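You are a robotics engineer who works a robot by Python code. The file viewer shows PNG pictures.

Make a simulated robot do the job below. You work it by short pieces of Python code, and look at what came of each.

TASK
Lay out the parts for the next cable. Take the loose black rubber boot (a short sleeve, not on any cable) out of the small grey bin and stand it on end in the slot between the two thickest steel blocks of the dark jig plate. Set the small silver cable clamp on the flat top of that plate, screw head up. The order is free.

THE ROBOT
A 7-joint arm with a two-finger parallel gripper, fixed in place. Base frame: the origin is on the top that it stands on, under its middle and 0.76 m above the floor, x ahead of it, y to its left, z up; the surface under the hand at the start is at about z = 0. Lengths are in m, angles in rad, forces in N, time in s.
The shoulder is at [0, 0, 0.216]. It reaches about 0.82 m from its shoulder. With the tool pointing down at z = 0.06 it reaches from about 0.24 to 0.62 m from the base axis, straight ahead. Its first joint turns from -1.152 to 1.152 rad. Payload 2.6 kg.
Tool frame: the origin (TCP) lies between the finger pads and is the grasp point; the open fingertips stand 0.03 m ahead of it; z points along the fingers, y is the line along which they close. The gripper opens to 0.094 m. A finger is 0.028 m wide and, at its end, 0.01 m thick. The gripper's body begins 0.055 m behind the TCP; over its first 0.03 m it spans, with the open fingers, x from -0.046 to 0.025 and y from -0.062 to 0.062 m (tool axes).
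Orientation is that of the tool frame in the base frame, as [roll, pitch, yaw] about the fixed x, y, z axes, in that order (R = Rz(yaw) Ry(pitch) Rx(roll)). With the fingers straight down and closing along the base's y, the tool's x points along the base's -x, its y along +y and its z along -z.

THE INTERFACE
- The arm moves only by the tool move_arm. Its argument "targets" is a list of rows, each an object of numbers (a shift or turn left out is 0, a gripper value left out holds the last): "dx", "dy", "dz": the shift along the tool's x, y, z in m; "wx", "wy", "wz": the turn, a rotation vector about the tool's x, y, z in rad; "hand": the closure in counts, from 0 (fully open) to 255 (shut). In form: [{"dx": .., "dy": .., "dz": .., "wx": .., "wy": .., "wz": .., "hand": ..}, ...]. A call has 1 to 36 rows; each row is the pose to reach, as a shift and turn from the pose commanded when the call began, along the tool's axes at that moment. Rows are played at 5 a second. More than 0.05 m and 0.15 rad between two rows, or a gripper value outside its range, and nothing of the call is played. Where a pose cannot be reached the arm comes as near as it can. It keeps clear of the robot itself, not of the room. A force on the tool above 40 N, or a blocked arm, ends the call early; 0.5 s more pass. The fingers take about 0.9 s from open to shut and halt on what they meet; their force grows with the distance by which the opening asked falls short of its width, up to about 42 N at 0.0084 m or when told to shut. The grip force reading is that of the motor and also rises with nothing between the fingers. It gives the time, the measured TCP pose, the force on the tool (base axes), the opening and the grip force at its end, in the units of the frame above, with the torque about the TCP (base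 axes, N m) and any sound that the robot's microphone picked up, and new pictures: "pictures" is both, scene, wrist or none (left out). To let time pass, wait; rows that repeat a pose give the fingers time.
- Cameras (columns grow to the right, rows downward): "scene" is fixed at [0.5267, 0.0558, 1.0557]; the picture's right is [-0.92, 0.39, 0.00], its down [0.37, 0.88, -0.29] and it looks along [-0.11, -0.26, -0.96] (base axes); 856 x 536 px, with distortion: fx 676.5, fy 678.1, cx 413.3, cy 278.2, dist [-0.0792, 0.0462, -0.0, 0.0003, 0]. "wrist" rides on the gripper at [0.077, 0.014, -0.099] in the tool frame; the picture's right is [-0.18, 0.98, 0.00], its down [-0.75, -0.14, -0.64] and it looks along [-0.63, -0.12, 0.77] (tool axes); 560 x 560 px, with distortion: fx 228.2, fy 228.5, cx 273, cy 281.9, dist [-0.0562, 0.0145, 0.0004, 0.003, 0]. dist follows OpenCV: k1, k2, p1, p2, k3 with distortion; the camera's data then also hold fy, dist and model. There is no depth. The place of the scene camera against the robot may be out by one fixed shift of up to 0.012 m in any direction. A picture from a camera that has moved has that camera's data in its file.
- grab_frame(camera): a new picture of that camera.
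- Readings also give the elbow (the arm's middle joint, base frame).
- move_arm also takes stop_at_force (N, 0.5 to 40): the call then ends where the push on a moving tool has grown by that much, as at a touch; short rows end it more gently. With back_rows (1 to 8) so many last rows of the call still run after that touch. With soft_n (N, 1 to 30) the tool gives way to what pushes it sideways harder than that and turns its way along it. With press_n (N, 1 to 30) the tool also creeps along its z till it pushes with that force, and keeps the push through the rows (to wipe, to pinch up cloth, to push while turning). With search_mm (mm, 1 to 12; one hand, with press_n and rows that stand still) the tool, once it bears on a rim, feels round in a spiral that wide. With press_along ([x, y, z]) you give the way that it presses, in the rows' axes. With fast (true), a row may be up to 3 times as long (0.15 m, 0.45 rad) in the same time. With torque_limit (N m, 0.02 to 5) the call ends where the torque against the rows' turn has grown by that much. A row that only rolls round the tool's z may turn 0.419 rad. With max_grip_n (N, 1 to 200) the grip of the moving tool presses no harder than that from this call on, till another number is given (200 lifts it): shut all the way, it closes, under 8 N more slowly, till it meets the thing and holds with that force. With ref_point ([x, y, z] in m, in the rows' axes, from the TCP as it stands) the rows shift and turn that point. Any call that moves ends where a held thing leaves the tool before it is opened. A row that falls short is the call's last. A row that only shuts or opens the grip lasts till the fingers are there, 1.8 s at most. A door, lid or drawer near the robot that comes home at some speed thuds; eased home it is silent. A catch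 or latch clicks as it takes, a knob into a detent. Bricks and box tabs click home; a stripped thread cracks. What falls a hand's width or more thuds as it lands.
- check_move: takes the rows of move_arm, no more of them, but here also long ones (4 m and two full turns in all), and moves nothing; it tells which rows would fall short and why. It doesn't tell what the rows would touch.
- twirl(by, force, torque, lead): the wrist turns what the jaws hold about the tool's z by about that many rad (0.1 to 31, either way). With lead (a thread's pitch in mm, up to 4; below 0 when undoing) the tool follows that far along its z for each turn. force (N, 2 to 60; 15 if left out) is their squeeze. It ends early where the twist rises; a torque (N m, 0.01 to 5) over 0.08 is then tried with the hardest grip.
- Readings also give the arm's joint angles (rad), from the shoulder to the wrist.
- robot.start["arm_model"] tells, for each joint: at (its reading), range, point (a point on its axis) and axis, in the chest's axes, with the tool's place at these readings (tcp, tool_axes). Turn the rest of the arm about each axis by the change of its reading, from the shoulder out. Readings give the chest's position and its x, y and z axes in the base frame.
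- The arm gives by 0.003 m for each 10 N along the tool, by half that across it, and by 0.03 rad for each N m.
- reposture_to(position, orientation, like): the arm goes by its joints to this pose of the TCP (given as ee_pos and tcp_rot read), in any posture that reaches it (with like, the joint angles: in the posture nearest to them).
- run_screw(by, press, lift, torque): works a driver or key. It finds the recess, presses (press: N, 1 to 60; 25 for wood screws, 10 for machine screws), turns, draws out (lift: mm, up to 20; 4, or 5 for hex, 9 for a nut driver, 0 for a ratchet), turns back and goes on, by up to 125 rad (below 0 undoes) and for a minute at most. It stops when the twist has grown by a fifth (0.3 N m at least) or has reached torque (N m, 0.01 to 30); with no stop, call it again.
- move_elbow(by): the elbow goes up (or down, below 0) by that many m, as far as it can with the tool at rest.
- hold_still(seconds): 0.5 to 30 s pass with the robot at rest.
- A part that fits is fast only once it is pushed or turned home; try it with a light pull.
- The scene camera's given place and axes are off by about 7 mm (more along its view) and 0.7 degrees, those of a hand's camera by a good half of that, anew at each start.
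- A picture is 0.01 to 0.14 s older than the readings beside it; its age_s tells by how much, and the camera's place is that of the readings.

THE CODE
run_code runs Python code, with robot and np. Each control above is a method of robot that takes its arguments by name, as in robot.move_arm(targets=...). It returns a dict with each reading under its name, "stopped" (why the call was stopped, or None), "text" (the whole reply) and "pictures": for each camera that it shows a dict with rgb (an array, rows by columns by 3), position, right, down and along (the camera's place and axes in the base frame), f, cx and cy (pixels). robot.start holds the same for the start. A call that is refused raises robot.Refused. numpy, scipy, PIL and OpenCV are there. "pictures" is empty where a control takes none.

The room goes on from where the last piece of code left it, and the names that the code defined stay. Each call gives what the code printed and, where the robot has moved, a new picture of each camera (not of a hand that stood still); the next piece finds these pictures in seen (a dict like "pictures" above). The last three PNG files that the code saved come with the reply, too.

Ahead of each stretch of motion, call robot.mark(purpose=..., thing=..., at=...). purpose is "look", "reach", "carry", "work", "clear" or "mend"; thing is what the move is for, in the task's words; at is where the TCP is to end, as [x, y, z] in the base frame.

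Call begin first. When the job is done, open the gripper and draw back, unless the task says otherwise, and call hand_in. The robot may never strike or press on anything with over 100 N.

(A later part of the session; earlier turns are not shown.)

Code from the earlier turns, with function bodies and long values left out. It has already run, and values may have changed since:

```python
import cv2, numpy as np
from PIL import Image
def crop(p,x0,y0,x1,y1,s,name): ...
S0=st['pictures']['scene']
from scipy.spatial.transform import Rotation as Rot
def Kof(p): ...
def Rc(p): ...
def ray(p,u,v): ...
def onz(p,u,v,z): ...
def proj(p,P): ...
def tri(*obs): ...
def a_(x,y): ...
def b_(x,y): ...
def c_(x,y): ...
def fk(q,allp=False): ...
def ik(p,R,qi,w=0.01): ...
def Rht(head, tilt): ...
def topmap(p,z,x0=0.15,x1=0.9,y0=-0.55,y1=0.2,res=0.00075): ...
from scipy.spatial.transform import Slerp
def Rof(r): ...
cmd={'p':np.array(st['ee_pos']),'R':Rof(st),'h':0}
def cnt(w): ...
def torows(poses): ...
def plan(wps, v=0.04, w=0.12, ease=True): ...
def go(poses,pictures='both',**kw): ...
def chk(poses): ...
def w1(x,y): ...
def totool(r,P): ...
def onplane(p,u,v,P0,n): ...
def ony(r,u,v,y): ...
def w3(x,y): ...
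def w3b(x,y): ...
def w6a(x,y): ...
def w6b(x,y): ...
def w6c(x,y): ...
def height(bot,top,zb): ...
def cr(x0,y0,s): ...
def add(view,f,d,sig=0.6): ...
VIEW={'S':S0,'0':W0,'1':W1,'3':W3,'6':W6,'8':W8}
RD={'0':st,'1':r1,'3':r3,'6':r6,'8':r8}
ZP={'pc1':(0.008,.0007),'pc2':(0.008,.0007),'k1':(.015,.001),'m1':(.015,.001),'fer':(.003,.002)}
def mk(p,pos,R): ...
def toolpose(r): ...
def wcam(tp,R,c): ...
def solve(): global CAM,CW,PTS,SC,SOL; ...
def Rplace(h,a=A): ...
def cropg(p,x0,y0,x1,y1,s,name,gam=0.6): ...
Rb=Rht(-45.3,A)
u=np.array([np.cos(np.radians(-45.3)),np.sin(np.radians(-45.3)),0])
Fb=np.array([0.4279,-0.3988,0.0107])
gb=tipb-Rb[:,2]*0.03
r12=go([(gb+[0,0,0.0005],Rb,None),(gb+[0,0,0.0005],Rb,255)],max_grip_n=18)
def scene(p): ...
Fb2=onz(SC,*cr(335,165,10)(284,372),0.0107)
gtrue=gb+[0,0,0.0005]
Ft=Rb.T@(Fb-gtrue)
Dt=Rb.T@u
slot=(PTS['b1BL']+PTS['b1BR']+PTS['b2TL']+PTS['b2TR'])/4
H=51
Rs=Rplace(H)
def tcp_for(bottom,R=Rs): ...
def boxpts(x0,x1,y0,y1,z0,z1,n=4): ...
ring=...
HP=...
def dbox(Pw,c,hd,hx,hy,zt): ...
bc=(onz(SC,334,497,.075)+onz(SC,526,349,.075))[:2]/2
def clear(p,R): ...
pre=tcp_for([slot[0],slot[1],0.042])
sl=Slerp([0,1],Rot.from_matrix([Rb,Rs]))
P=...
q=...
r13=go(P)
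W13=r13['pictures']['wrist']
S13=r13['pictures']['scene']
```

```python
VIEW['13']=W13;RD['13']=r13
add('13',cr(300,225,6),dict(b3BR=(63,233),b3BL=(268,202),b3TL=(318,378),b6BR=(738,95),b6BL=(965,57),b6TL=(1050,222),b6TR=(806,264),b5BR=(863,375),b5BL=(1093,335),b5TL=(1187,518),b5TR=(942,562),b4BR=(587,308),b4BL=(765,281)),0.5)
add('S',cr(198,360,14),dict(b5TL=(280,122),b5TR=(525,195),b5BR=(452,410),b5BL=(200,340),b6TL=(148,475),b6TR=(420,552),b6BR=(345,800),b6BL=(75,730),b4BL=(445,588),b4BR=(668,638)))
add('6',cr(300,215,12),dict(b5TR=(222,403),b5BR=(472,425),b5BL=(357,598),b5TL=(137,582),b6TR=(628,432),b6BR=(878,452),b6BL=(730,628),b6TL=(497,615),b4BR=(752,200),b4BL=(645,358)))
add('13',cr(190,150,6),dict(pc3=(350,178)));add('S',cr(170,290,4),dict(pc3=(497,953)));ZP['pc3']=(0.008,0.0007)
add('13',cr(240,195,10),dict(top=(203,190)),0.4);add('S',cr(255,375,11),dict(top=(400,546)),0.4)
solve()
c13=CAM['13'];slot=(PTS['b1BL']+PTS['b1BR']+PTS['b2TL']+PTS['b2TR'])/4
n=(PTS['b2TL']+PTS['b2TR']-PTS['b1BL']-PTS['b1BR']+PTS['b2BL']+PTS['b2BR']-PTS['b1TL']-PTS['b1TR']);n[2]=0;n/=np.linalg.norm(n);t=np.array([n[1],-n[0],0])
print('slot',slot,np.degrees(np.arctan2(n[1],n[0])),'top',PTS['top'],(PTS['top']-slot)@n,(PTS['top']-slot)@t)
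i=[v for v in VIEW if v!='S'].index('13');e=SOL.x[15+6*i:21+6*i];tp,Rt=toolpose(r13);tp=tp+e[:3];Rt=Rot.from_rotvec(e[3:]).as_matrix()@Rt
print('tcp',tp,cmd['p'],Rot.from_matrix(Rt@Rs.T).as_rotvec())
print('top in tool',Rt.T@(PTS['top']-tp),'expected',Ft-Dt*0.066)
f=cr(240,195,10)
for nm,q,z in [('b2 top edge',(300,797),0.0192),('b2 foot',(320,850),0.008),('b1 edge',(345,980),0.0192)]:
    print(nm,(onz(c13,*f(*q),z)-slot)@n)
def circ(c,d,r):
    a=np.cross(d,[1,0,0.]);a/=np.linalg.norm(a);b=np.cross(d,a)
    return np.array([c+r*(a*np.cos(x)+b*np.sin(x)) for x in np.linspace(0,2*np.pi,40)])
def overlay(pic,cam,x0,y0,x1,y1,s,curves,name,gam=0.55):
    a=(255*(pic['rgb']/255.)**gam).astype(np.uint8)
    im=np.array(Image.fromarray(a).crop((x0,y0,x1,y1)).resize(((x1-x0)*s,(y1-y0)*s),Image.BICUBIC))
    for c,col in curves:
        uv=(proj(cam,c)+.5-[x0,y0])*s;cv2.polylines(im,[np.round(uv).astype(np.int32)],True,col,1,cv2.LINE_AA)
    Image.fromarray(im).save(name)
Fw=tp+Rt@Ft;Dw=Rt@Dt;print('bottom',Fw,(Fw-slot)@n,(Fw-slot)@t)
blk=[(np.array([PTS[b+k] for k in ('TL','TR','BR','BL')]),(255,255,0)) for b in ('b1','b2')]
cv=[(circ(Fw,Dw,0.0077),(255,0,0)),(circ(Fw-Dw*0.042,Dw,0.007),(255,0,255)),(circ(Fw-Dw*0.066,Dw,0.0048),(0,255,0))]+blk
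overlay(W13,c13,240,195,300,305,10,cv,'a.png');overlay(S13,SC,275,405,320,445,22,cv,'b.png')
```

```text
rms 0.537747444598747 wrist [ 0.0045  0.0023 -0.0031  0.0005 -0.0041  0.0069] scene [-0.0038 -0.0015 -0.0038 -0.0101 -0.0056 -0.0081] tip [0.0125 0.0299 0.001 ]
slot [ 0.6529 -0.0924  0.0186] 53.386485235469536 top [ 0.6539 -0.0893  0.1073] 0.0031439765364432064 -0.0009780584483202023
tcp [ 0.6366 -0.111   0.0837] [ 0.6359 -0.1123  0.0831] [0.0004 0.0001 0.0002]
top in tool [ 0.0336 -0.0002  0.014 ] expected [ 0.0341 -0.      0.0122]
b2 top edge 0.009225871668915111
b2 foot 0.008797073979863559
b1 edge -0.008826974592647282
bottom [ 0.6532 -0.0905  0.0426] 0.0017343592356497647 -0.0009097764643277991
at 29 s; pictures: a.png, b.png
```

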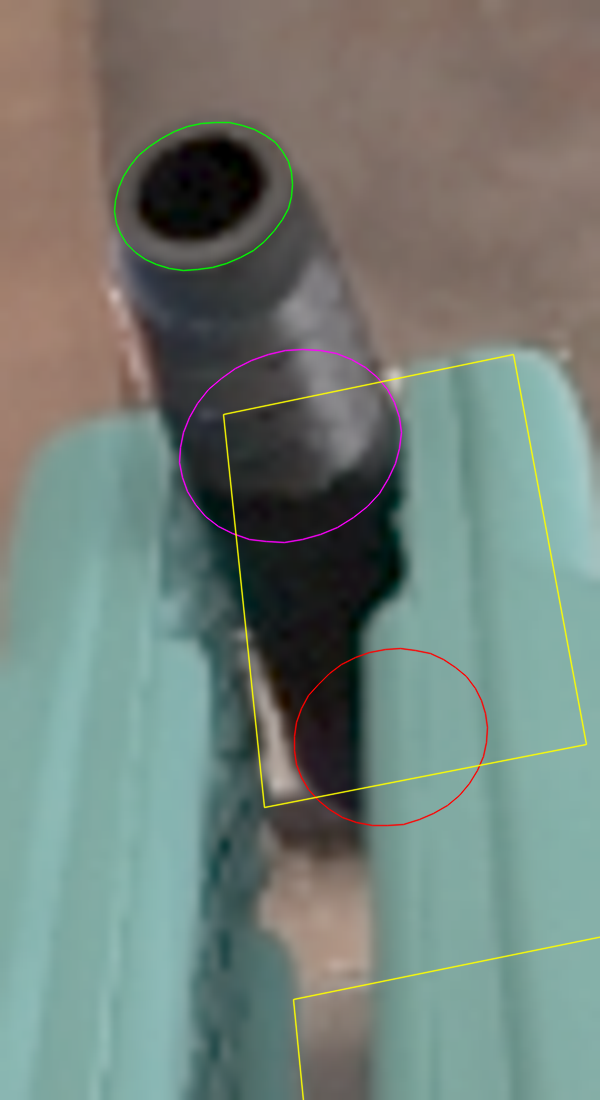

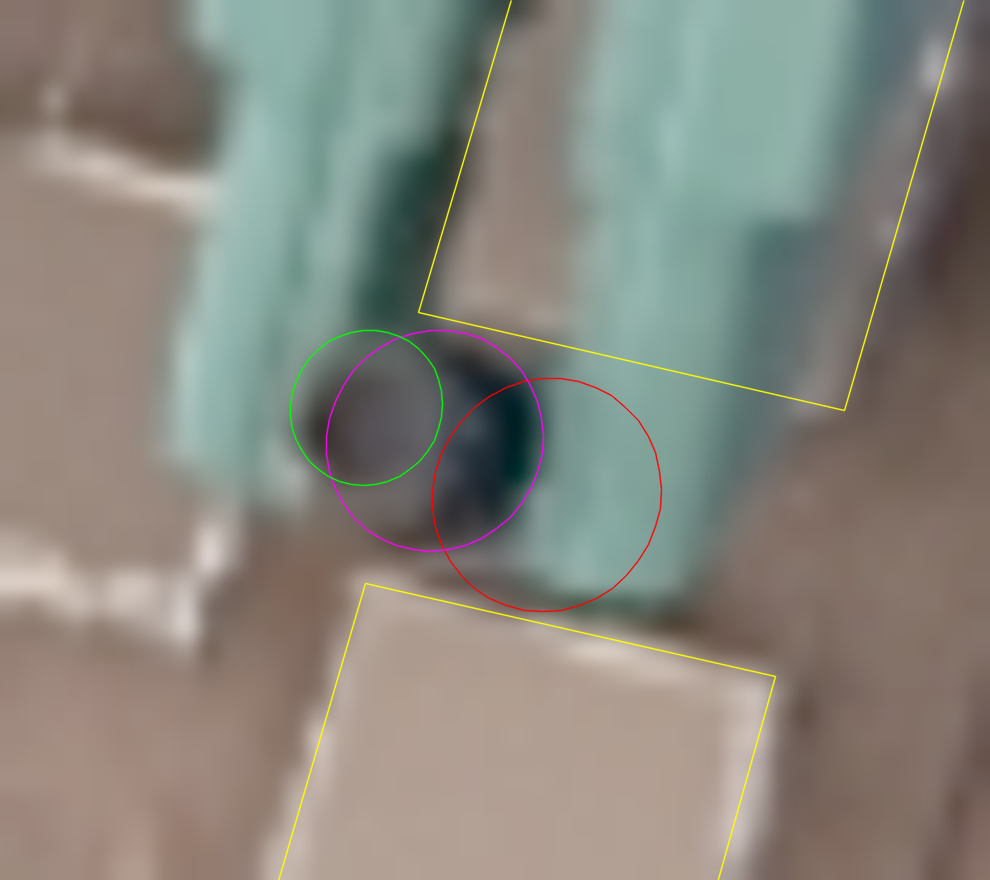

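```python
p1=cmd['p']-0.0018*n+0.0008*t+[0,0,-0.019]
robot.mark(purpose='carry',thing='black rubber boot',at=(p1-[0,0,0.0155]).tolist())
r14=go(plan([(p1,Rs,None)],v=0.012))
W14=r14['pictures']['wrist'];S14=r14['pictures']['scene']
def refine(r,tag,guess_p,guess_R):
    pic=r['pictures']['wrist'];cam=wcam(guess_p,guess_R,CW);return cam
tp14=tp+(p1-pre);c14=wcam(tp14,Rt,CW)
Fw=tp14+Rt@Ft
blk=[(np.array([PTS[b+k] for k in ('TL','TR','BR','BL')]),(255,255,0)) for b in ('b1','b2','b3')]
cv=[(circ(Fw,Dw,0.0077),(255,0,0)),(circ(Fw-Dw*0.042,Dw,0.007),(255,0,255)),(circ(Fw-Dw*0.066,Dw,0.0048),(0,255,0))]+blk
overlay(W14,c14,240,195,370,305,9,cv,'a.png');overlay(S14,SC,275,405,320,445,22,cv,'b.png')
cropg(W14,245,235,300,305,14,'c.png',0.5)
```

```text
t: 30.5
ee_pos: [0.6364, -0.1144, 0.0645]
tcp_rot: [3.141, -1.101, 0.89]
force: [-0.1, -0.3, -0.6]
torque: [0.04, 0.0, 0.0]
grip_width: 0.0132
grip_force: 15.0
joint angles: [0.524, 1.237, 0.175, 0.885, 0.738, 1.274, 0.824]
elbow: [0.2615, -0.1455, 0.2886]
joints allow a turn about the tool's z of: [2.269, -4.363]
chest position: [-0.0004, 0.0007, 0.2159]
chest axes: [[1.0, 0.0, 0.0], [0.0, 1.0, 0.0], [0.0, 0.0, 1.0]]
err [ 0.001  -0.0001  0.0004] [-0.0007  0.0014  0.0001]
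at 30 s; pictures: scene, wrist, a.png, b.png, c.png
```

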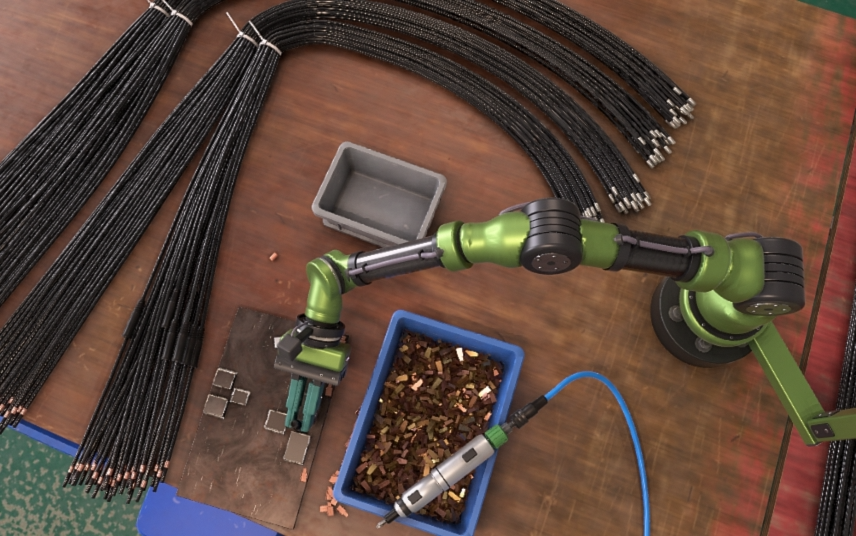

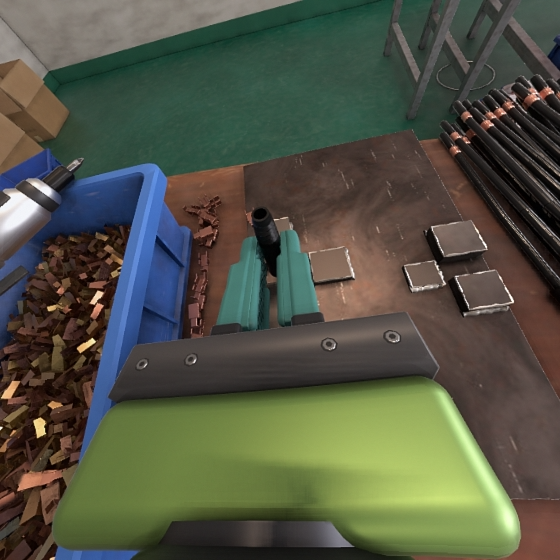

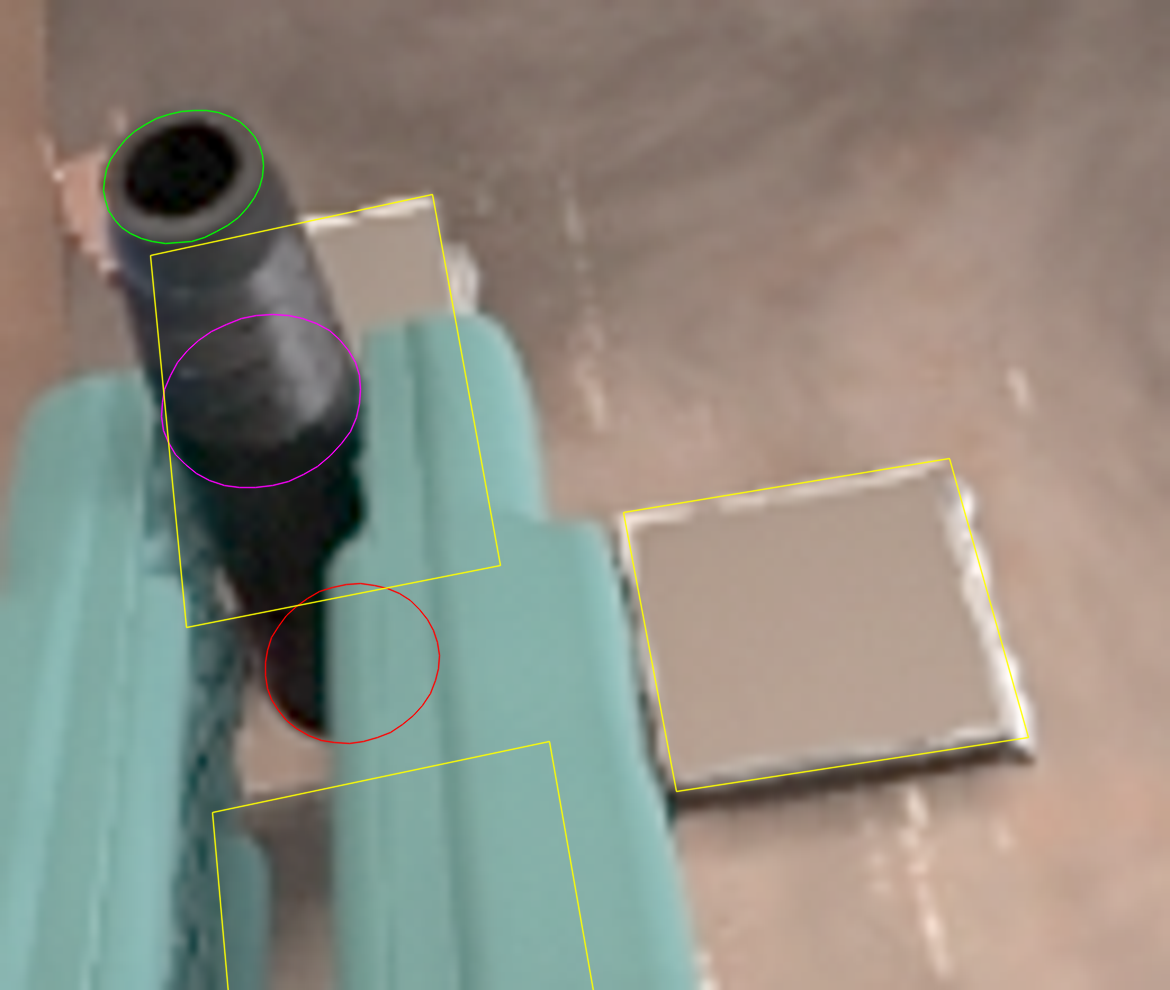

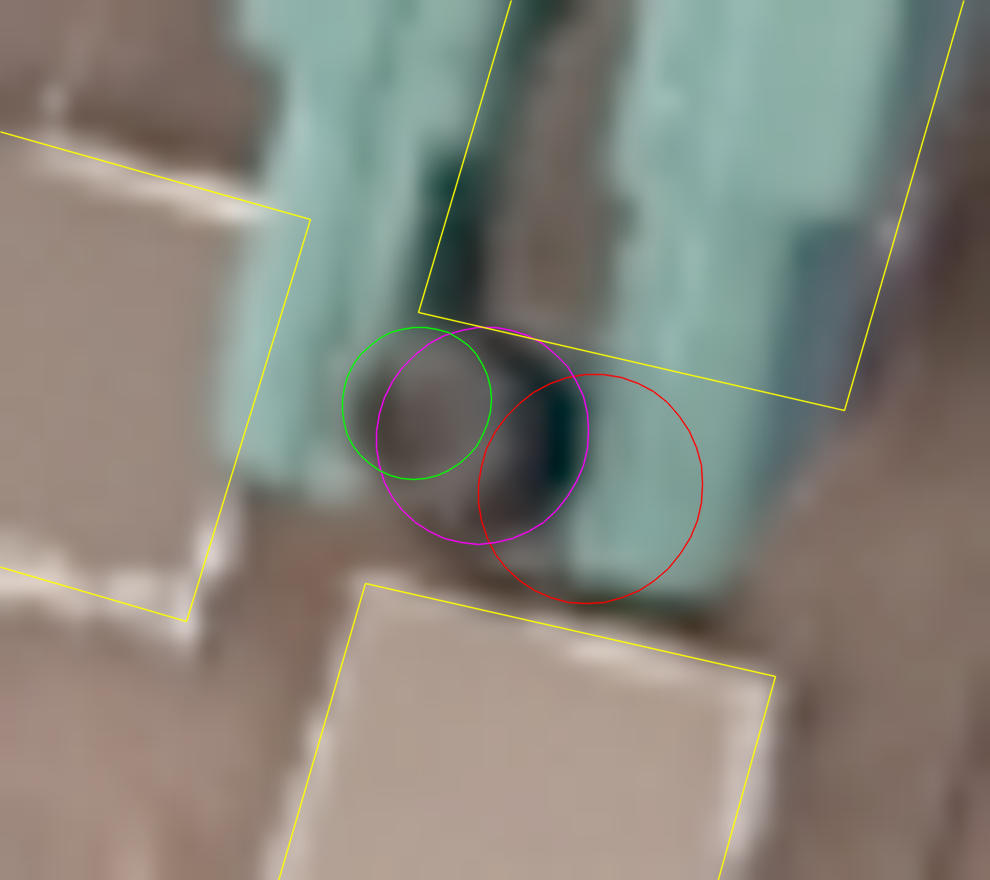

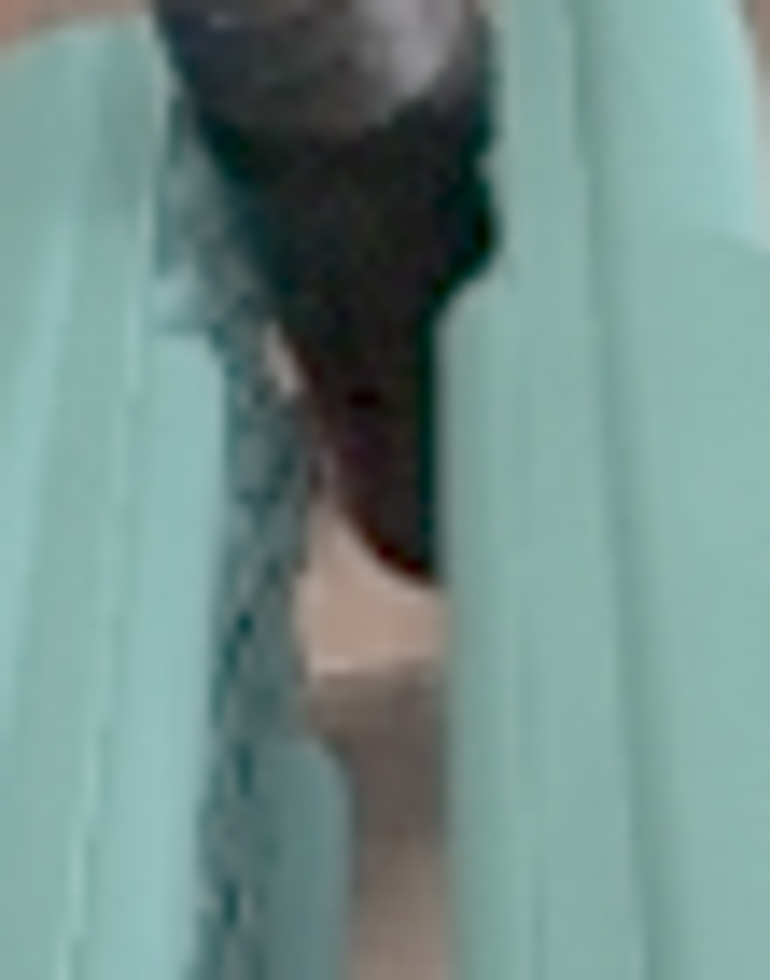

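```python
dz=[0.0015,0.003,0.0045,0.006,0.008,0.010,0.012,0.013,0.014,0.015,0.016,0.017,0.018,0.019]
r15=go([(p1-[0,0,d],Rs,None) for d in dz],stop_at_force=2.5)
print('went down',r14['ee_pos'][2]-r15['ee_pos'][2])
W15=r15['pictures']['wrist'];S15=r15['pictures']['scene']
cropg(W15,200,170,380,330,6,'a.png',0.6)
crop(S15,255,375,335,470,11,'b.png')
```

```text
t: 34.0
ee_pos: [0.6346, -0.1135, 0.0465]
tcp_rot: [3.141, -1.101, 0.89]
force: [-1.3, 1.5, 0.2]
torque: [0.01, 0.0, -0.02]
grip_width: 0.0132
grip_force: 14.8
joint angles: [0.524, 1.276, 0.18, 0.869, 0.744, 1.264, 0.806]
elbow: [0.2646, -0.1475, 0.278]
joints allow a turn about the tool's z of: [2.269, -4.363]
chest position: [-0.0004, 0.0007, 0.2159]
chest axes: [[1.0, 0.0, 0.0], [0.0, 1.0, 0.0], [0.0, 0.0, 1.0]]
stopped in row 14: the force on the tool changed by as much as was asked; the commanded pose now lies on the row's line, as far along as the tool got
err [0. 0. 0.] [0. 0. 0.]
went down 0.018000000000000002
at 34 s; pictures: scene, wrist, a.png, b.png
```

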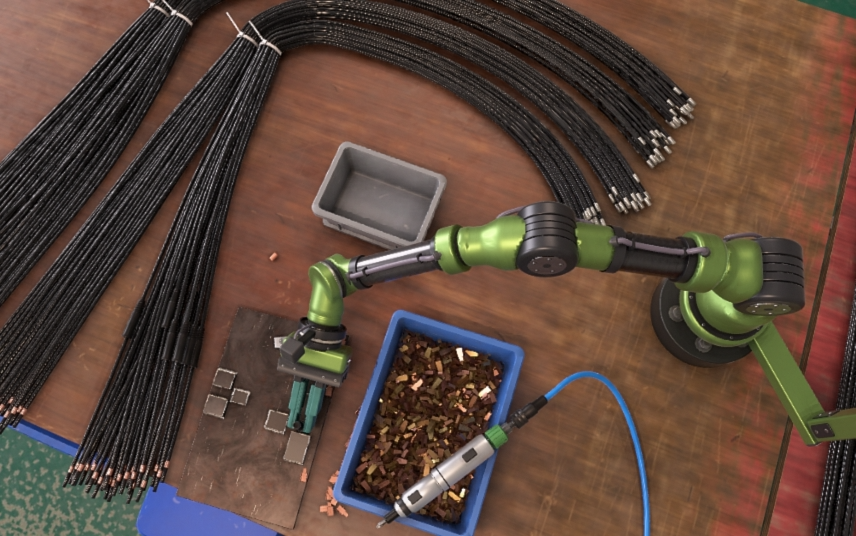

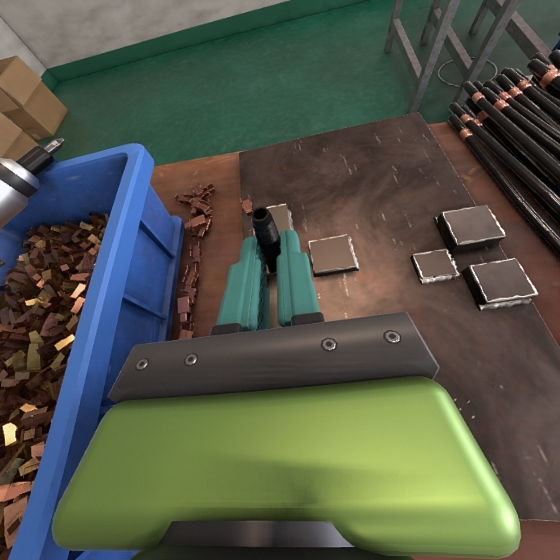

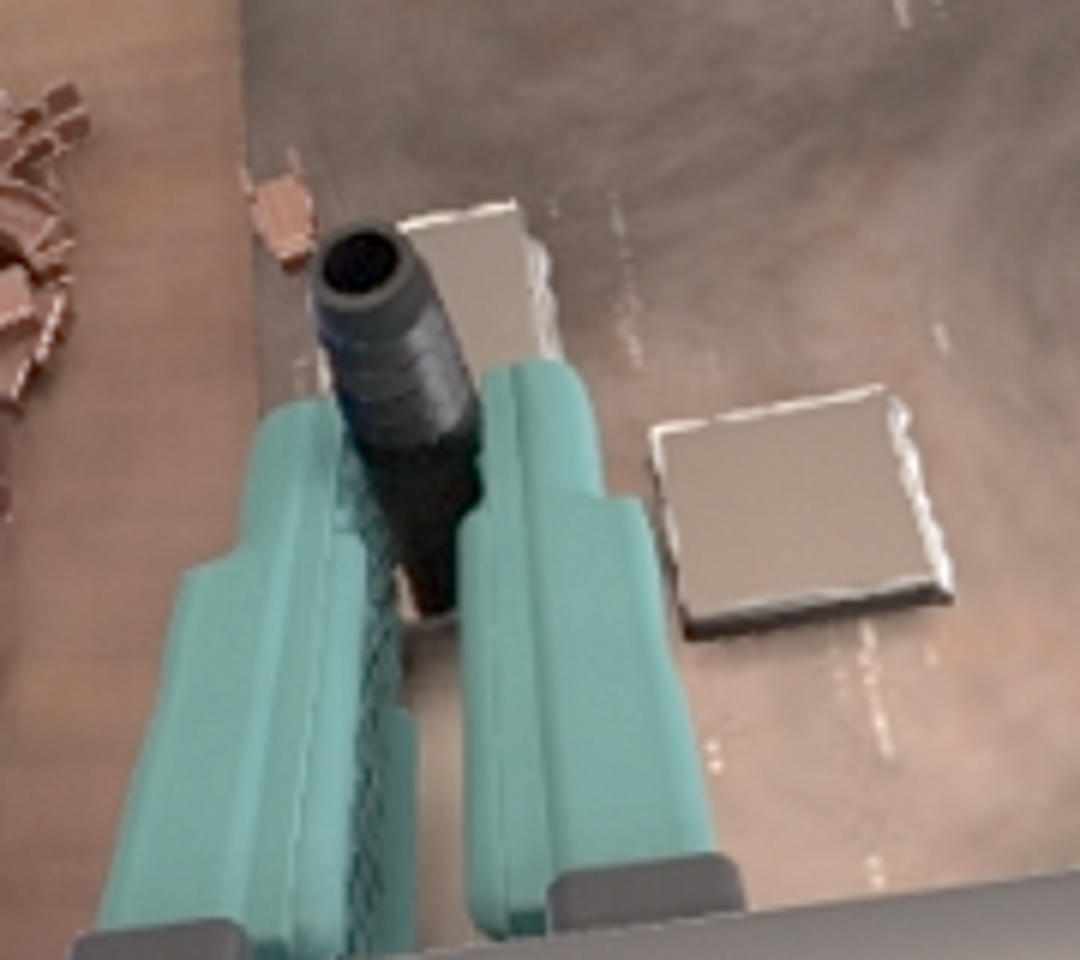

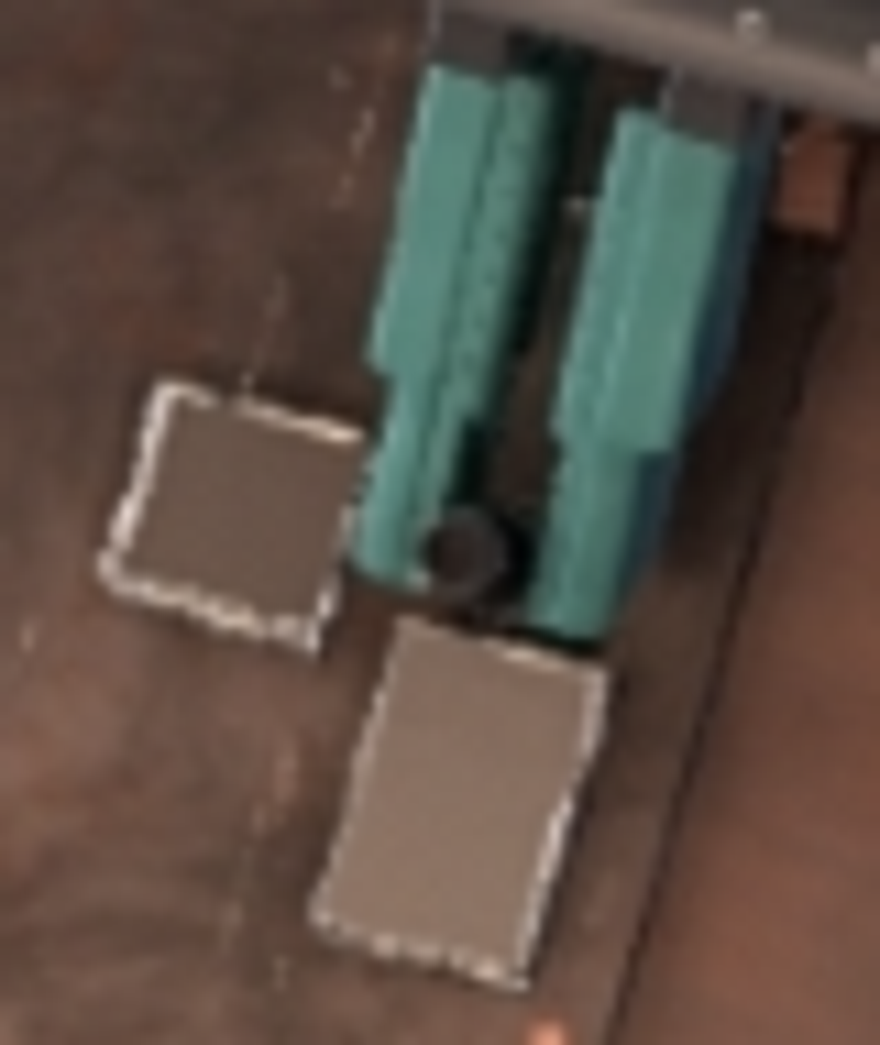

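```python
cmd['p']=np.array([p1[0],p1[1],0.0468]);cmd['R']=Rs
back=cmd['p']-Rs[:,2]*0.06+[0,0,0.065]
robot.mark(purpose='clear',thing='black rubber boot',at=back.tolist())
r16=go([(cmd['p'],Rs,cnt(0.036))])
W16=r16['pictures']['wrist'];S16=r16['pictures']['scene']
cropg(W16,200,170,380,330,6,'a.png',0.6)
crop(S16,255,375,335,470,11,'b.png')
```

```text
t: 34.8
ee_pos: [0.6346, -0.1135, 0.0464]
tcp_rot: [3.141, -1.101, 0.89]
force: [-0.4, -0.5, -0.1]
mean force: [0.35, 0.03, 0.16]
torque: [0.0, 0.0, -0.05]
grip_width: 0.036
grip_force: 0.0
joint angles: [0.524, 1.276, 0.18, 0.869, 0.744, 1.264, 0.806]
elbow: [0.2646, -0.1475, 0.278]
joints allow a turn about the tool's z of: [2.269, -4.363]
chest position: [-0.0004, 0.0007, 0.2159]
chest axes: [[1.0, 0.0, 0.0], [0.0, 1.0, 0.0], [0.0, 0.0, 1.0]]
err [-0.0008  0.0008 -0.0004] [-0.0007  0.0014  0.0001]
at 35 s; pictures: scene, wrist, a.png, b.png
```

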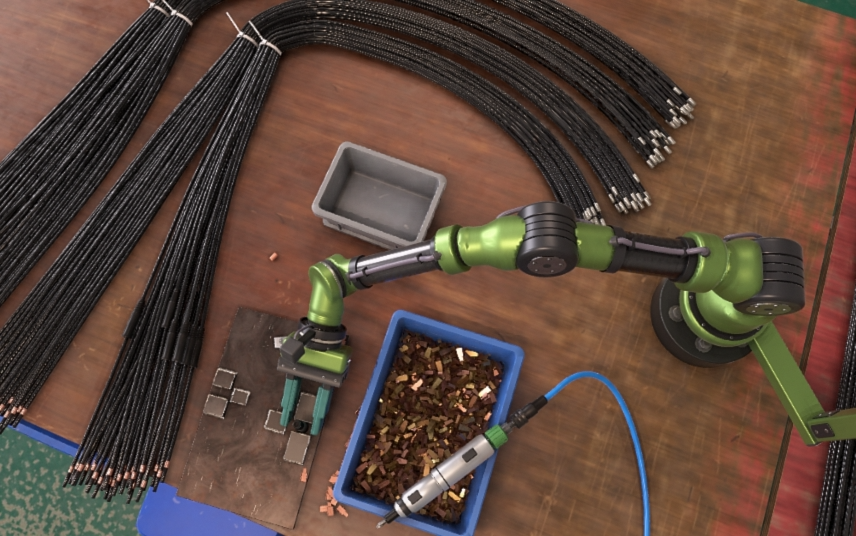

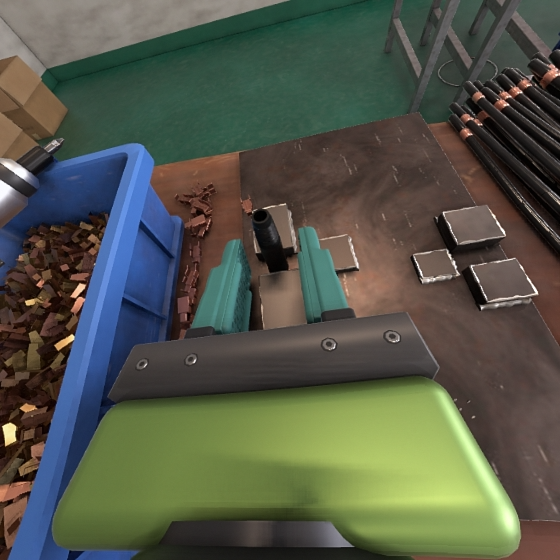

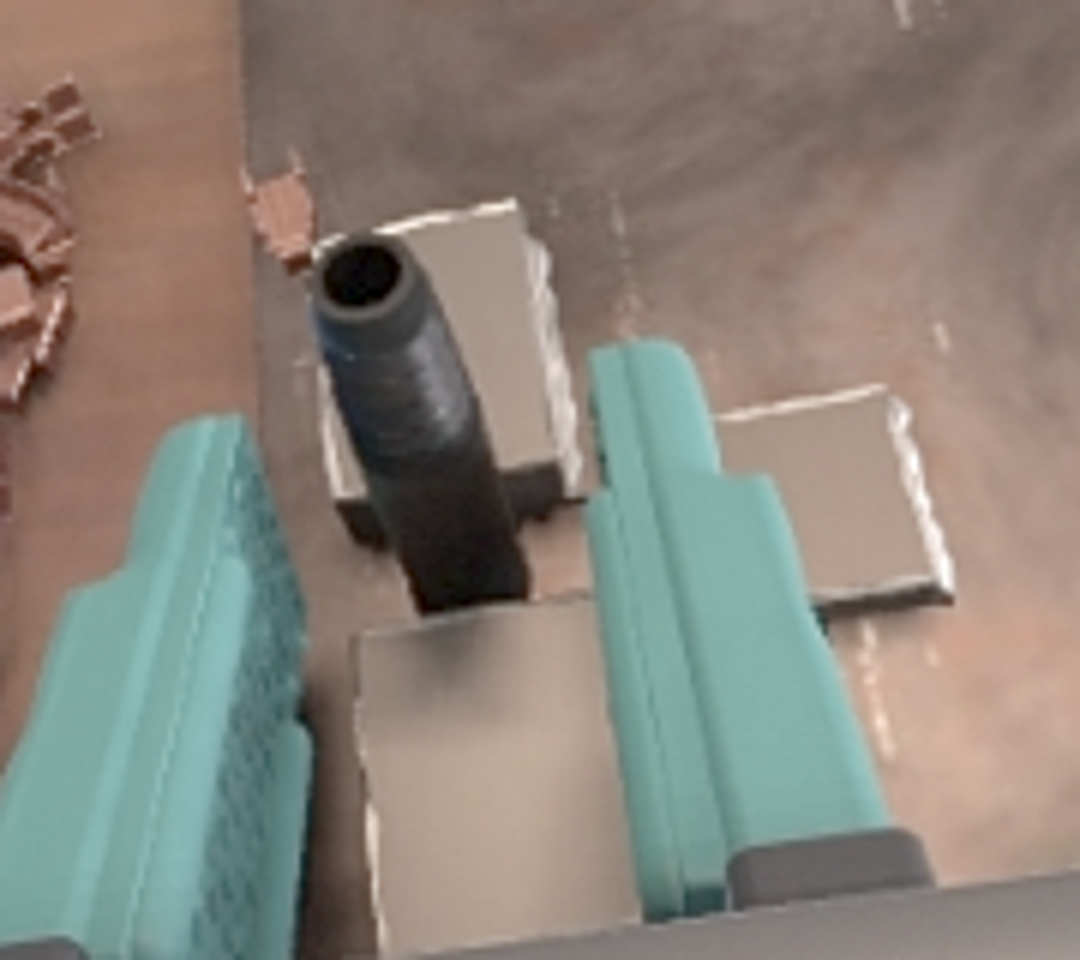

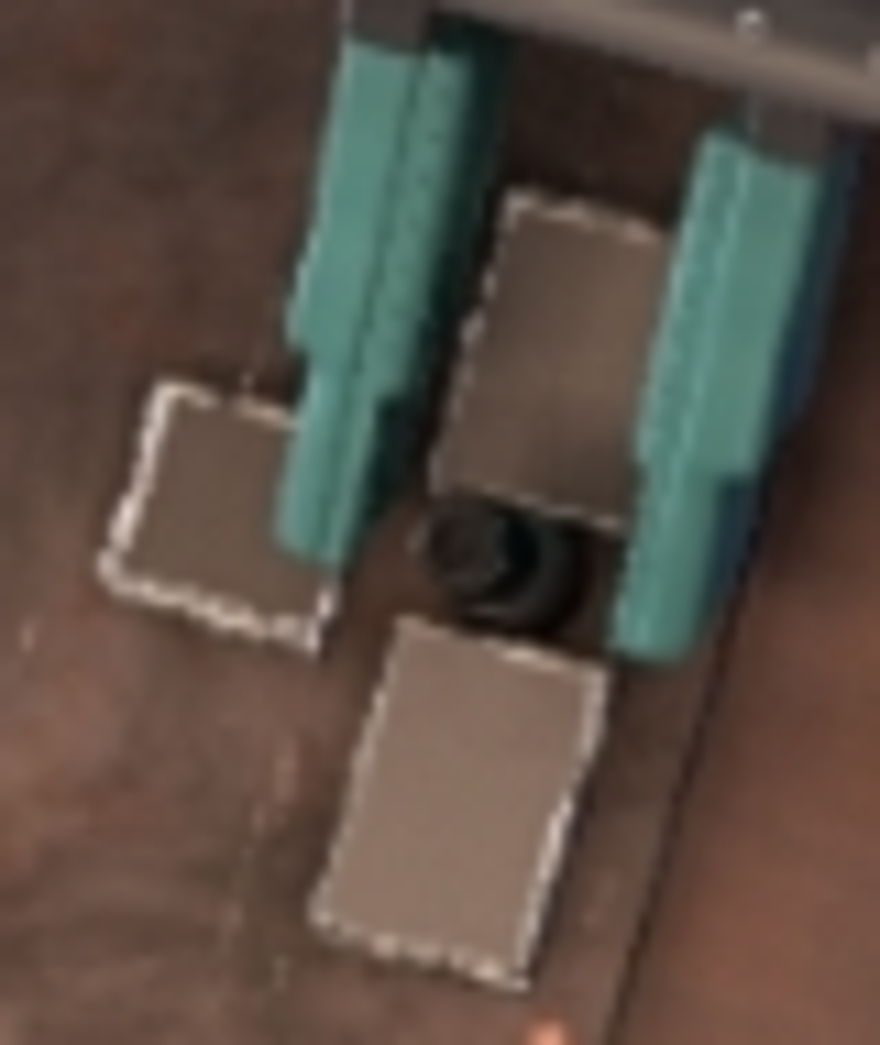

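```python
end=np.array([0.555,-0.15,0.165])
robot.mark(purpose='clear',thing='black rubber boot',at=end.tolist())
P=plan([(cmd['p']-Rs[:,2]*0.03+[0,0,0.008],Rs,cnt(0.04)),(cmd['p']-Rs[:,2]*0.05+[0,0,0.05],Rs,cnt(0.05)),(end,Rs,0)],v=0.03)
print(np.array([clear(p,R) for p,R,h in P]).min(0))
r17=go(P)
W17=r17['pictures']['wrist'];S17=r17['pictures']['scene']
crop(S17,200,300,360,480,6,'a.png')
cropg(W17,220,100,460,320,4,'b.png',0.7)
d=np.abs(S17['rgb'].astype(int)-S0['rgb'].astype(int)).sum(2)
Image.fromarray(np.clip(d*2,0,255).astype(np.uint8)).save('c.png')
```

```text
[0.0526 0.0374 0.0281 0.0105]
t: 36.9
ee_pos: [0.5561, -0.1476, 0.1663]
tcp_rot: [3.127, -1.098, 0.897]
force: [-0.3, 0.0, 0.5]
torque: [0.02, -0.04, 0.0]
grip_width: 0.0939
grip_force: 0.0
joint angles: [0.681, 0.855, 0.176, 1.292, 0.707, 1.374, 0.73]
elbow: [0.2003, -0.1545, 0.4006]
joints allow a turn about the tool's z of: [2.443, -4.189]
chest position: [-0.0004, 0.0007, 0.2159]
chest axes: [[1.0, 0.0, 0.0], [0.0, 1.0, 0.0], [0.0, 0.0, 1.0]]
err [0.0011 0.0024 0.0013] [-0.0085 -0.0015 -0.0031]
at 37 s; pictures: scene, wrist, a.png, b.png, c.png
```

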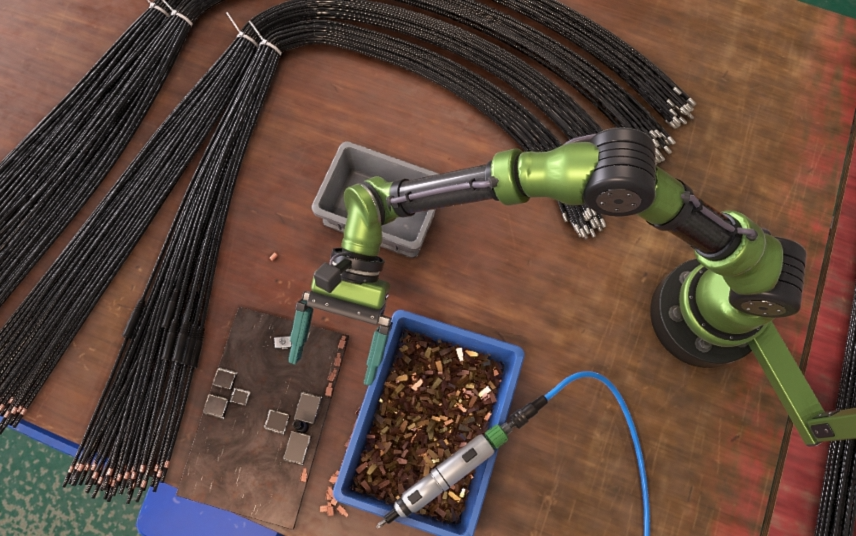

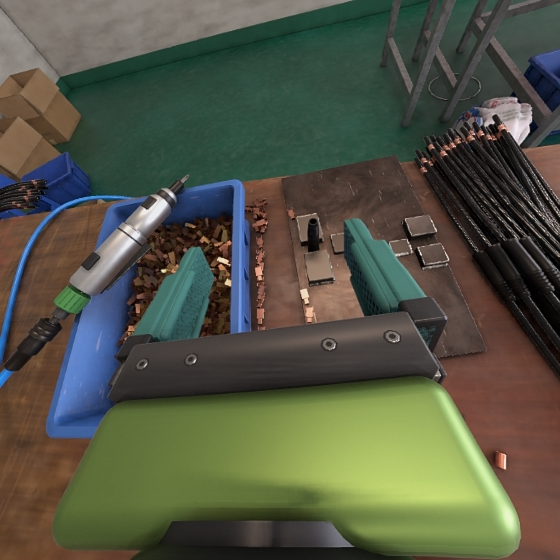

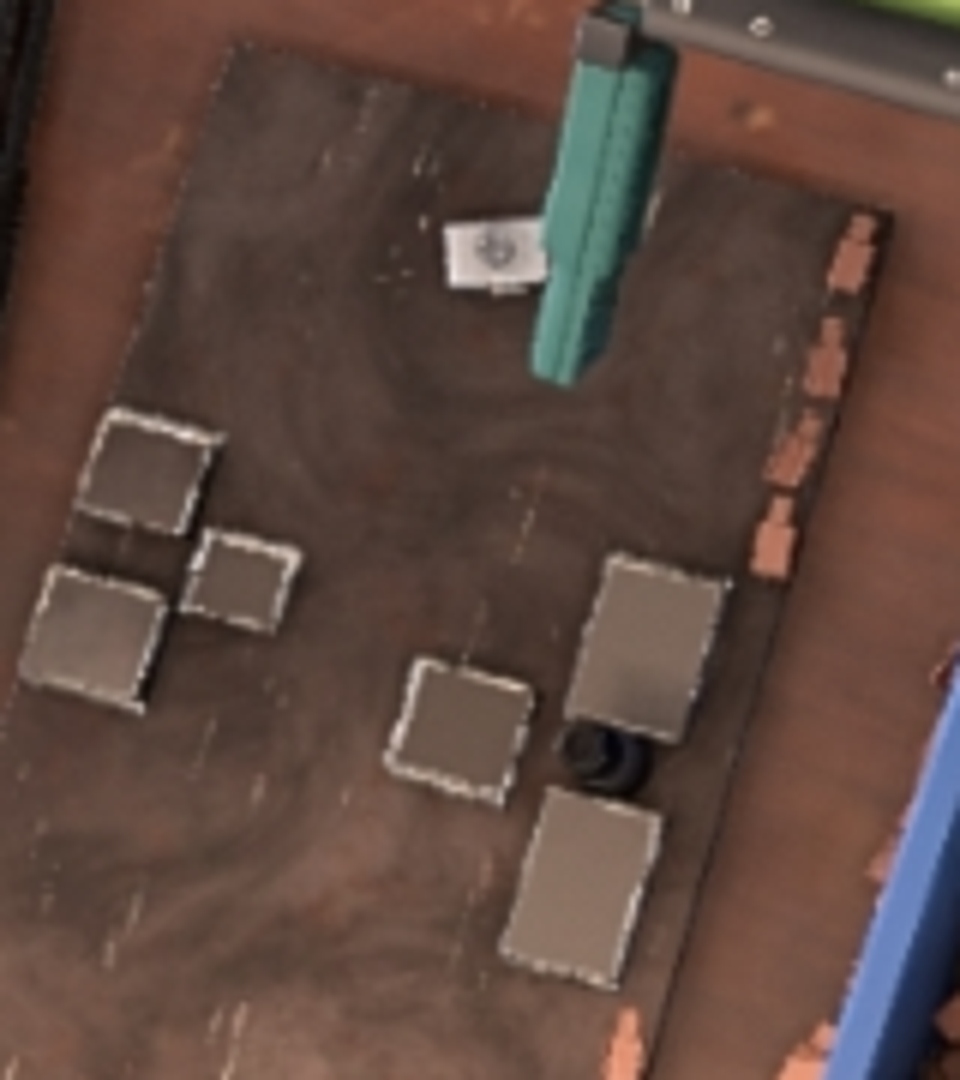

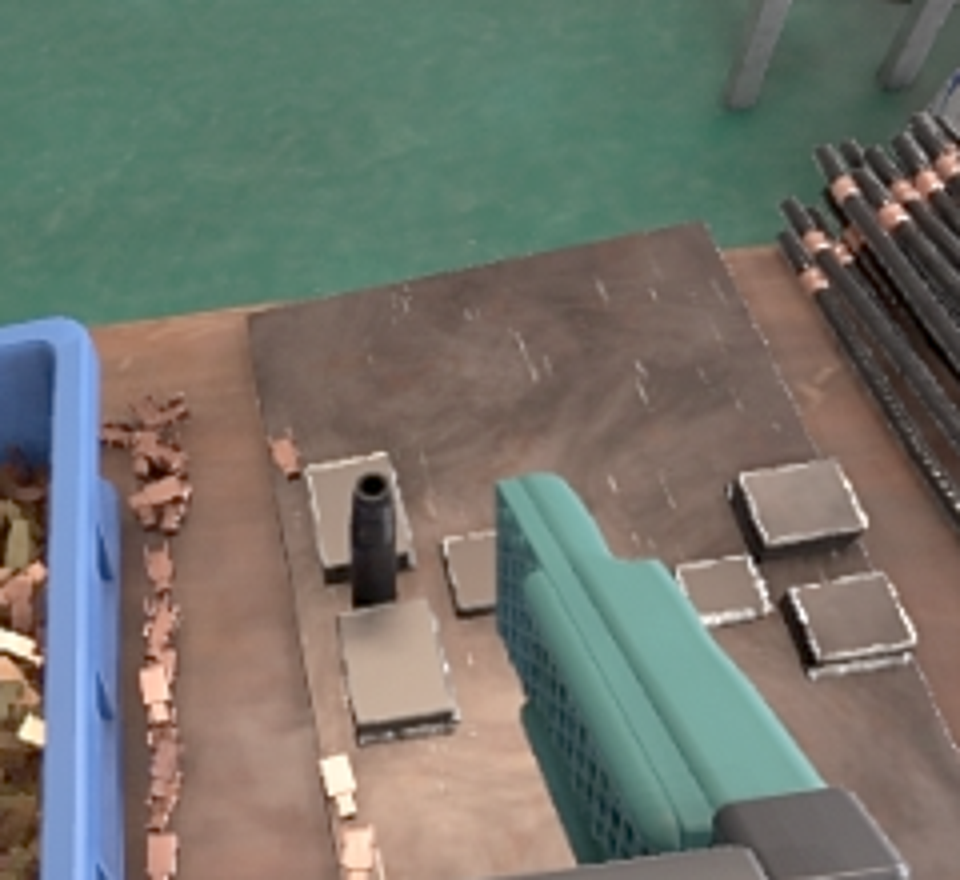

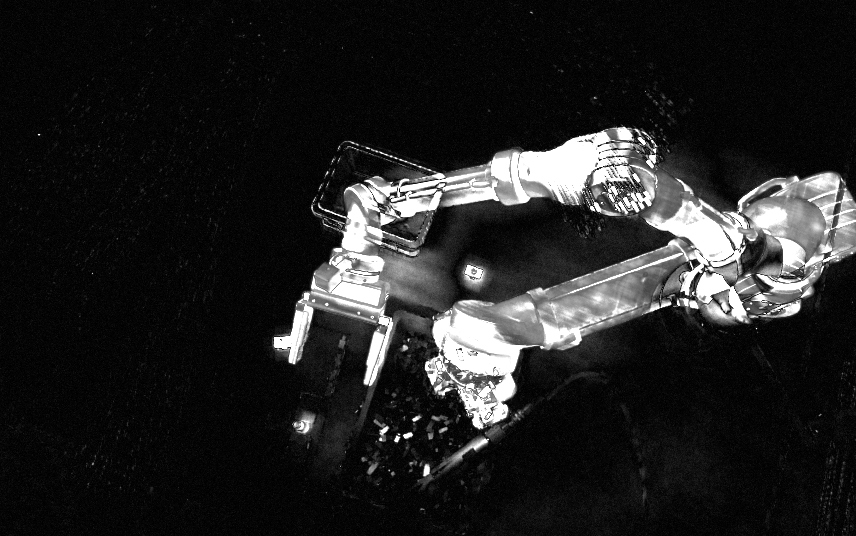

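Request:
hand_in()

```text
Handed in.
```

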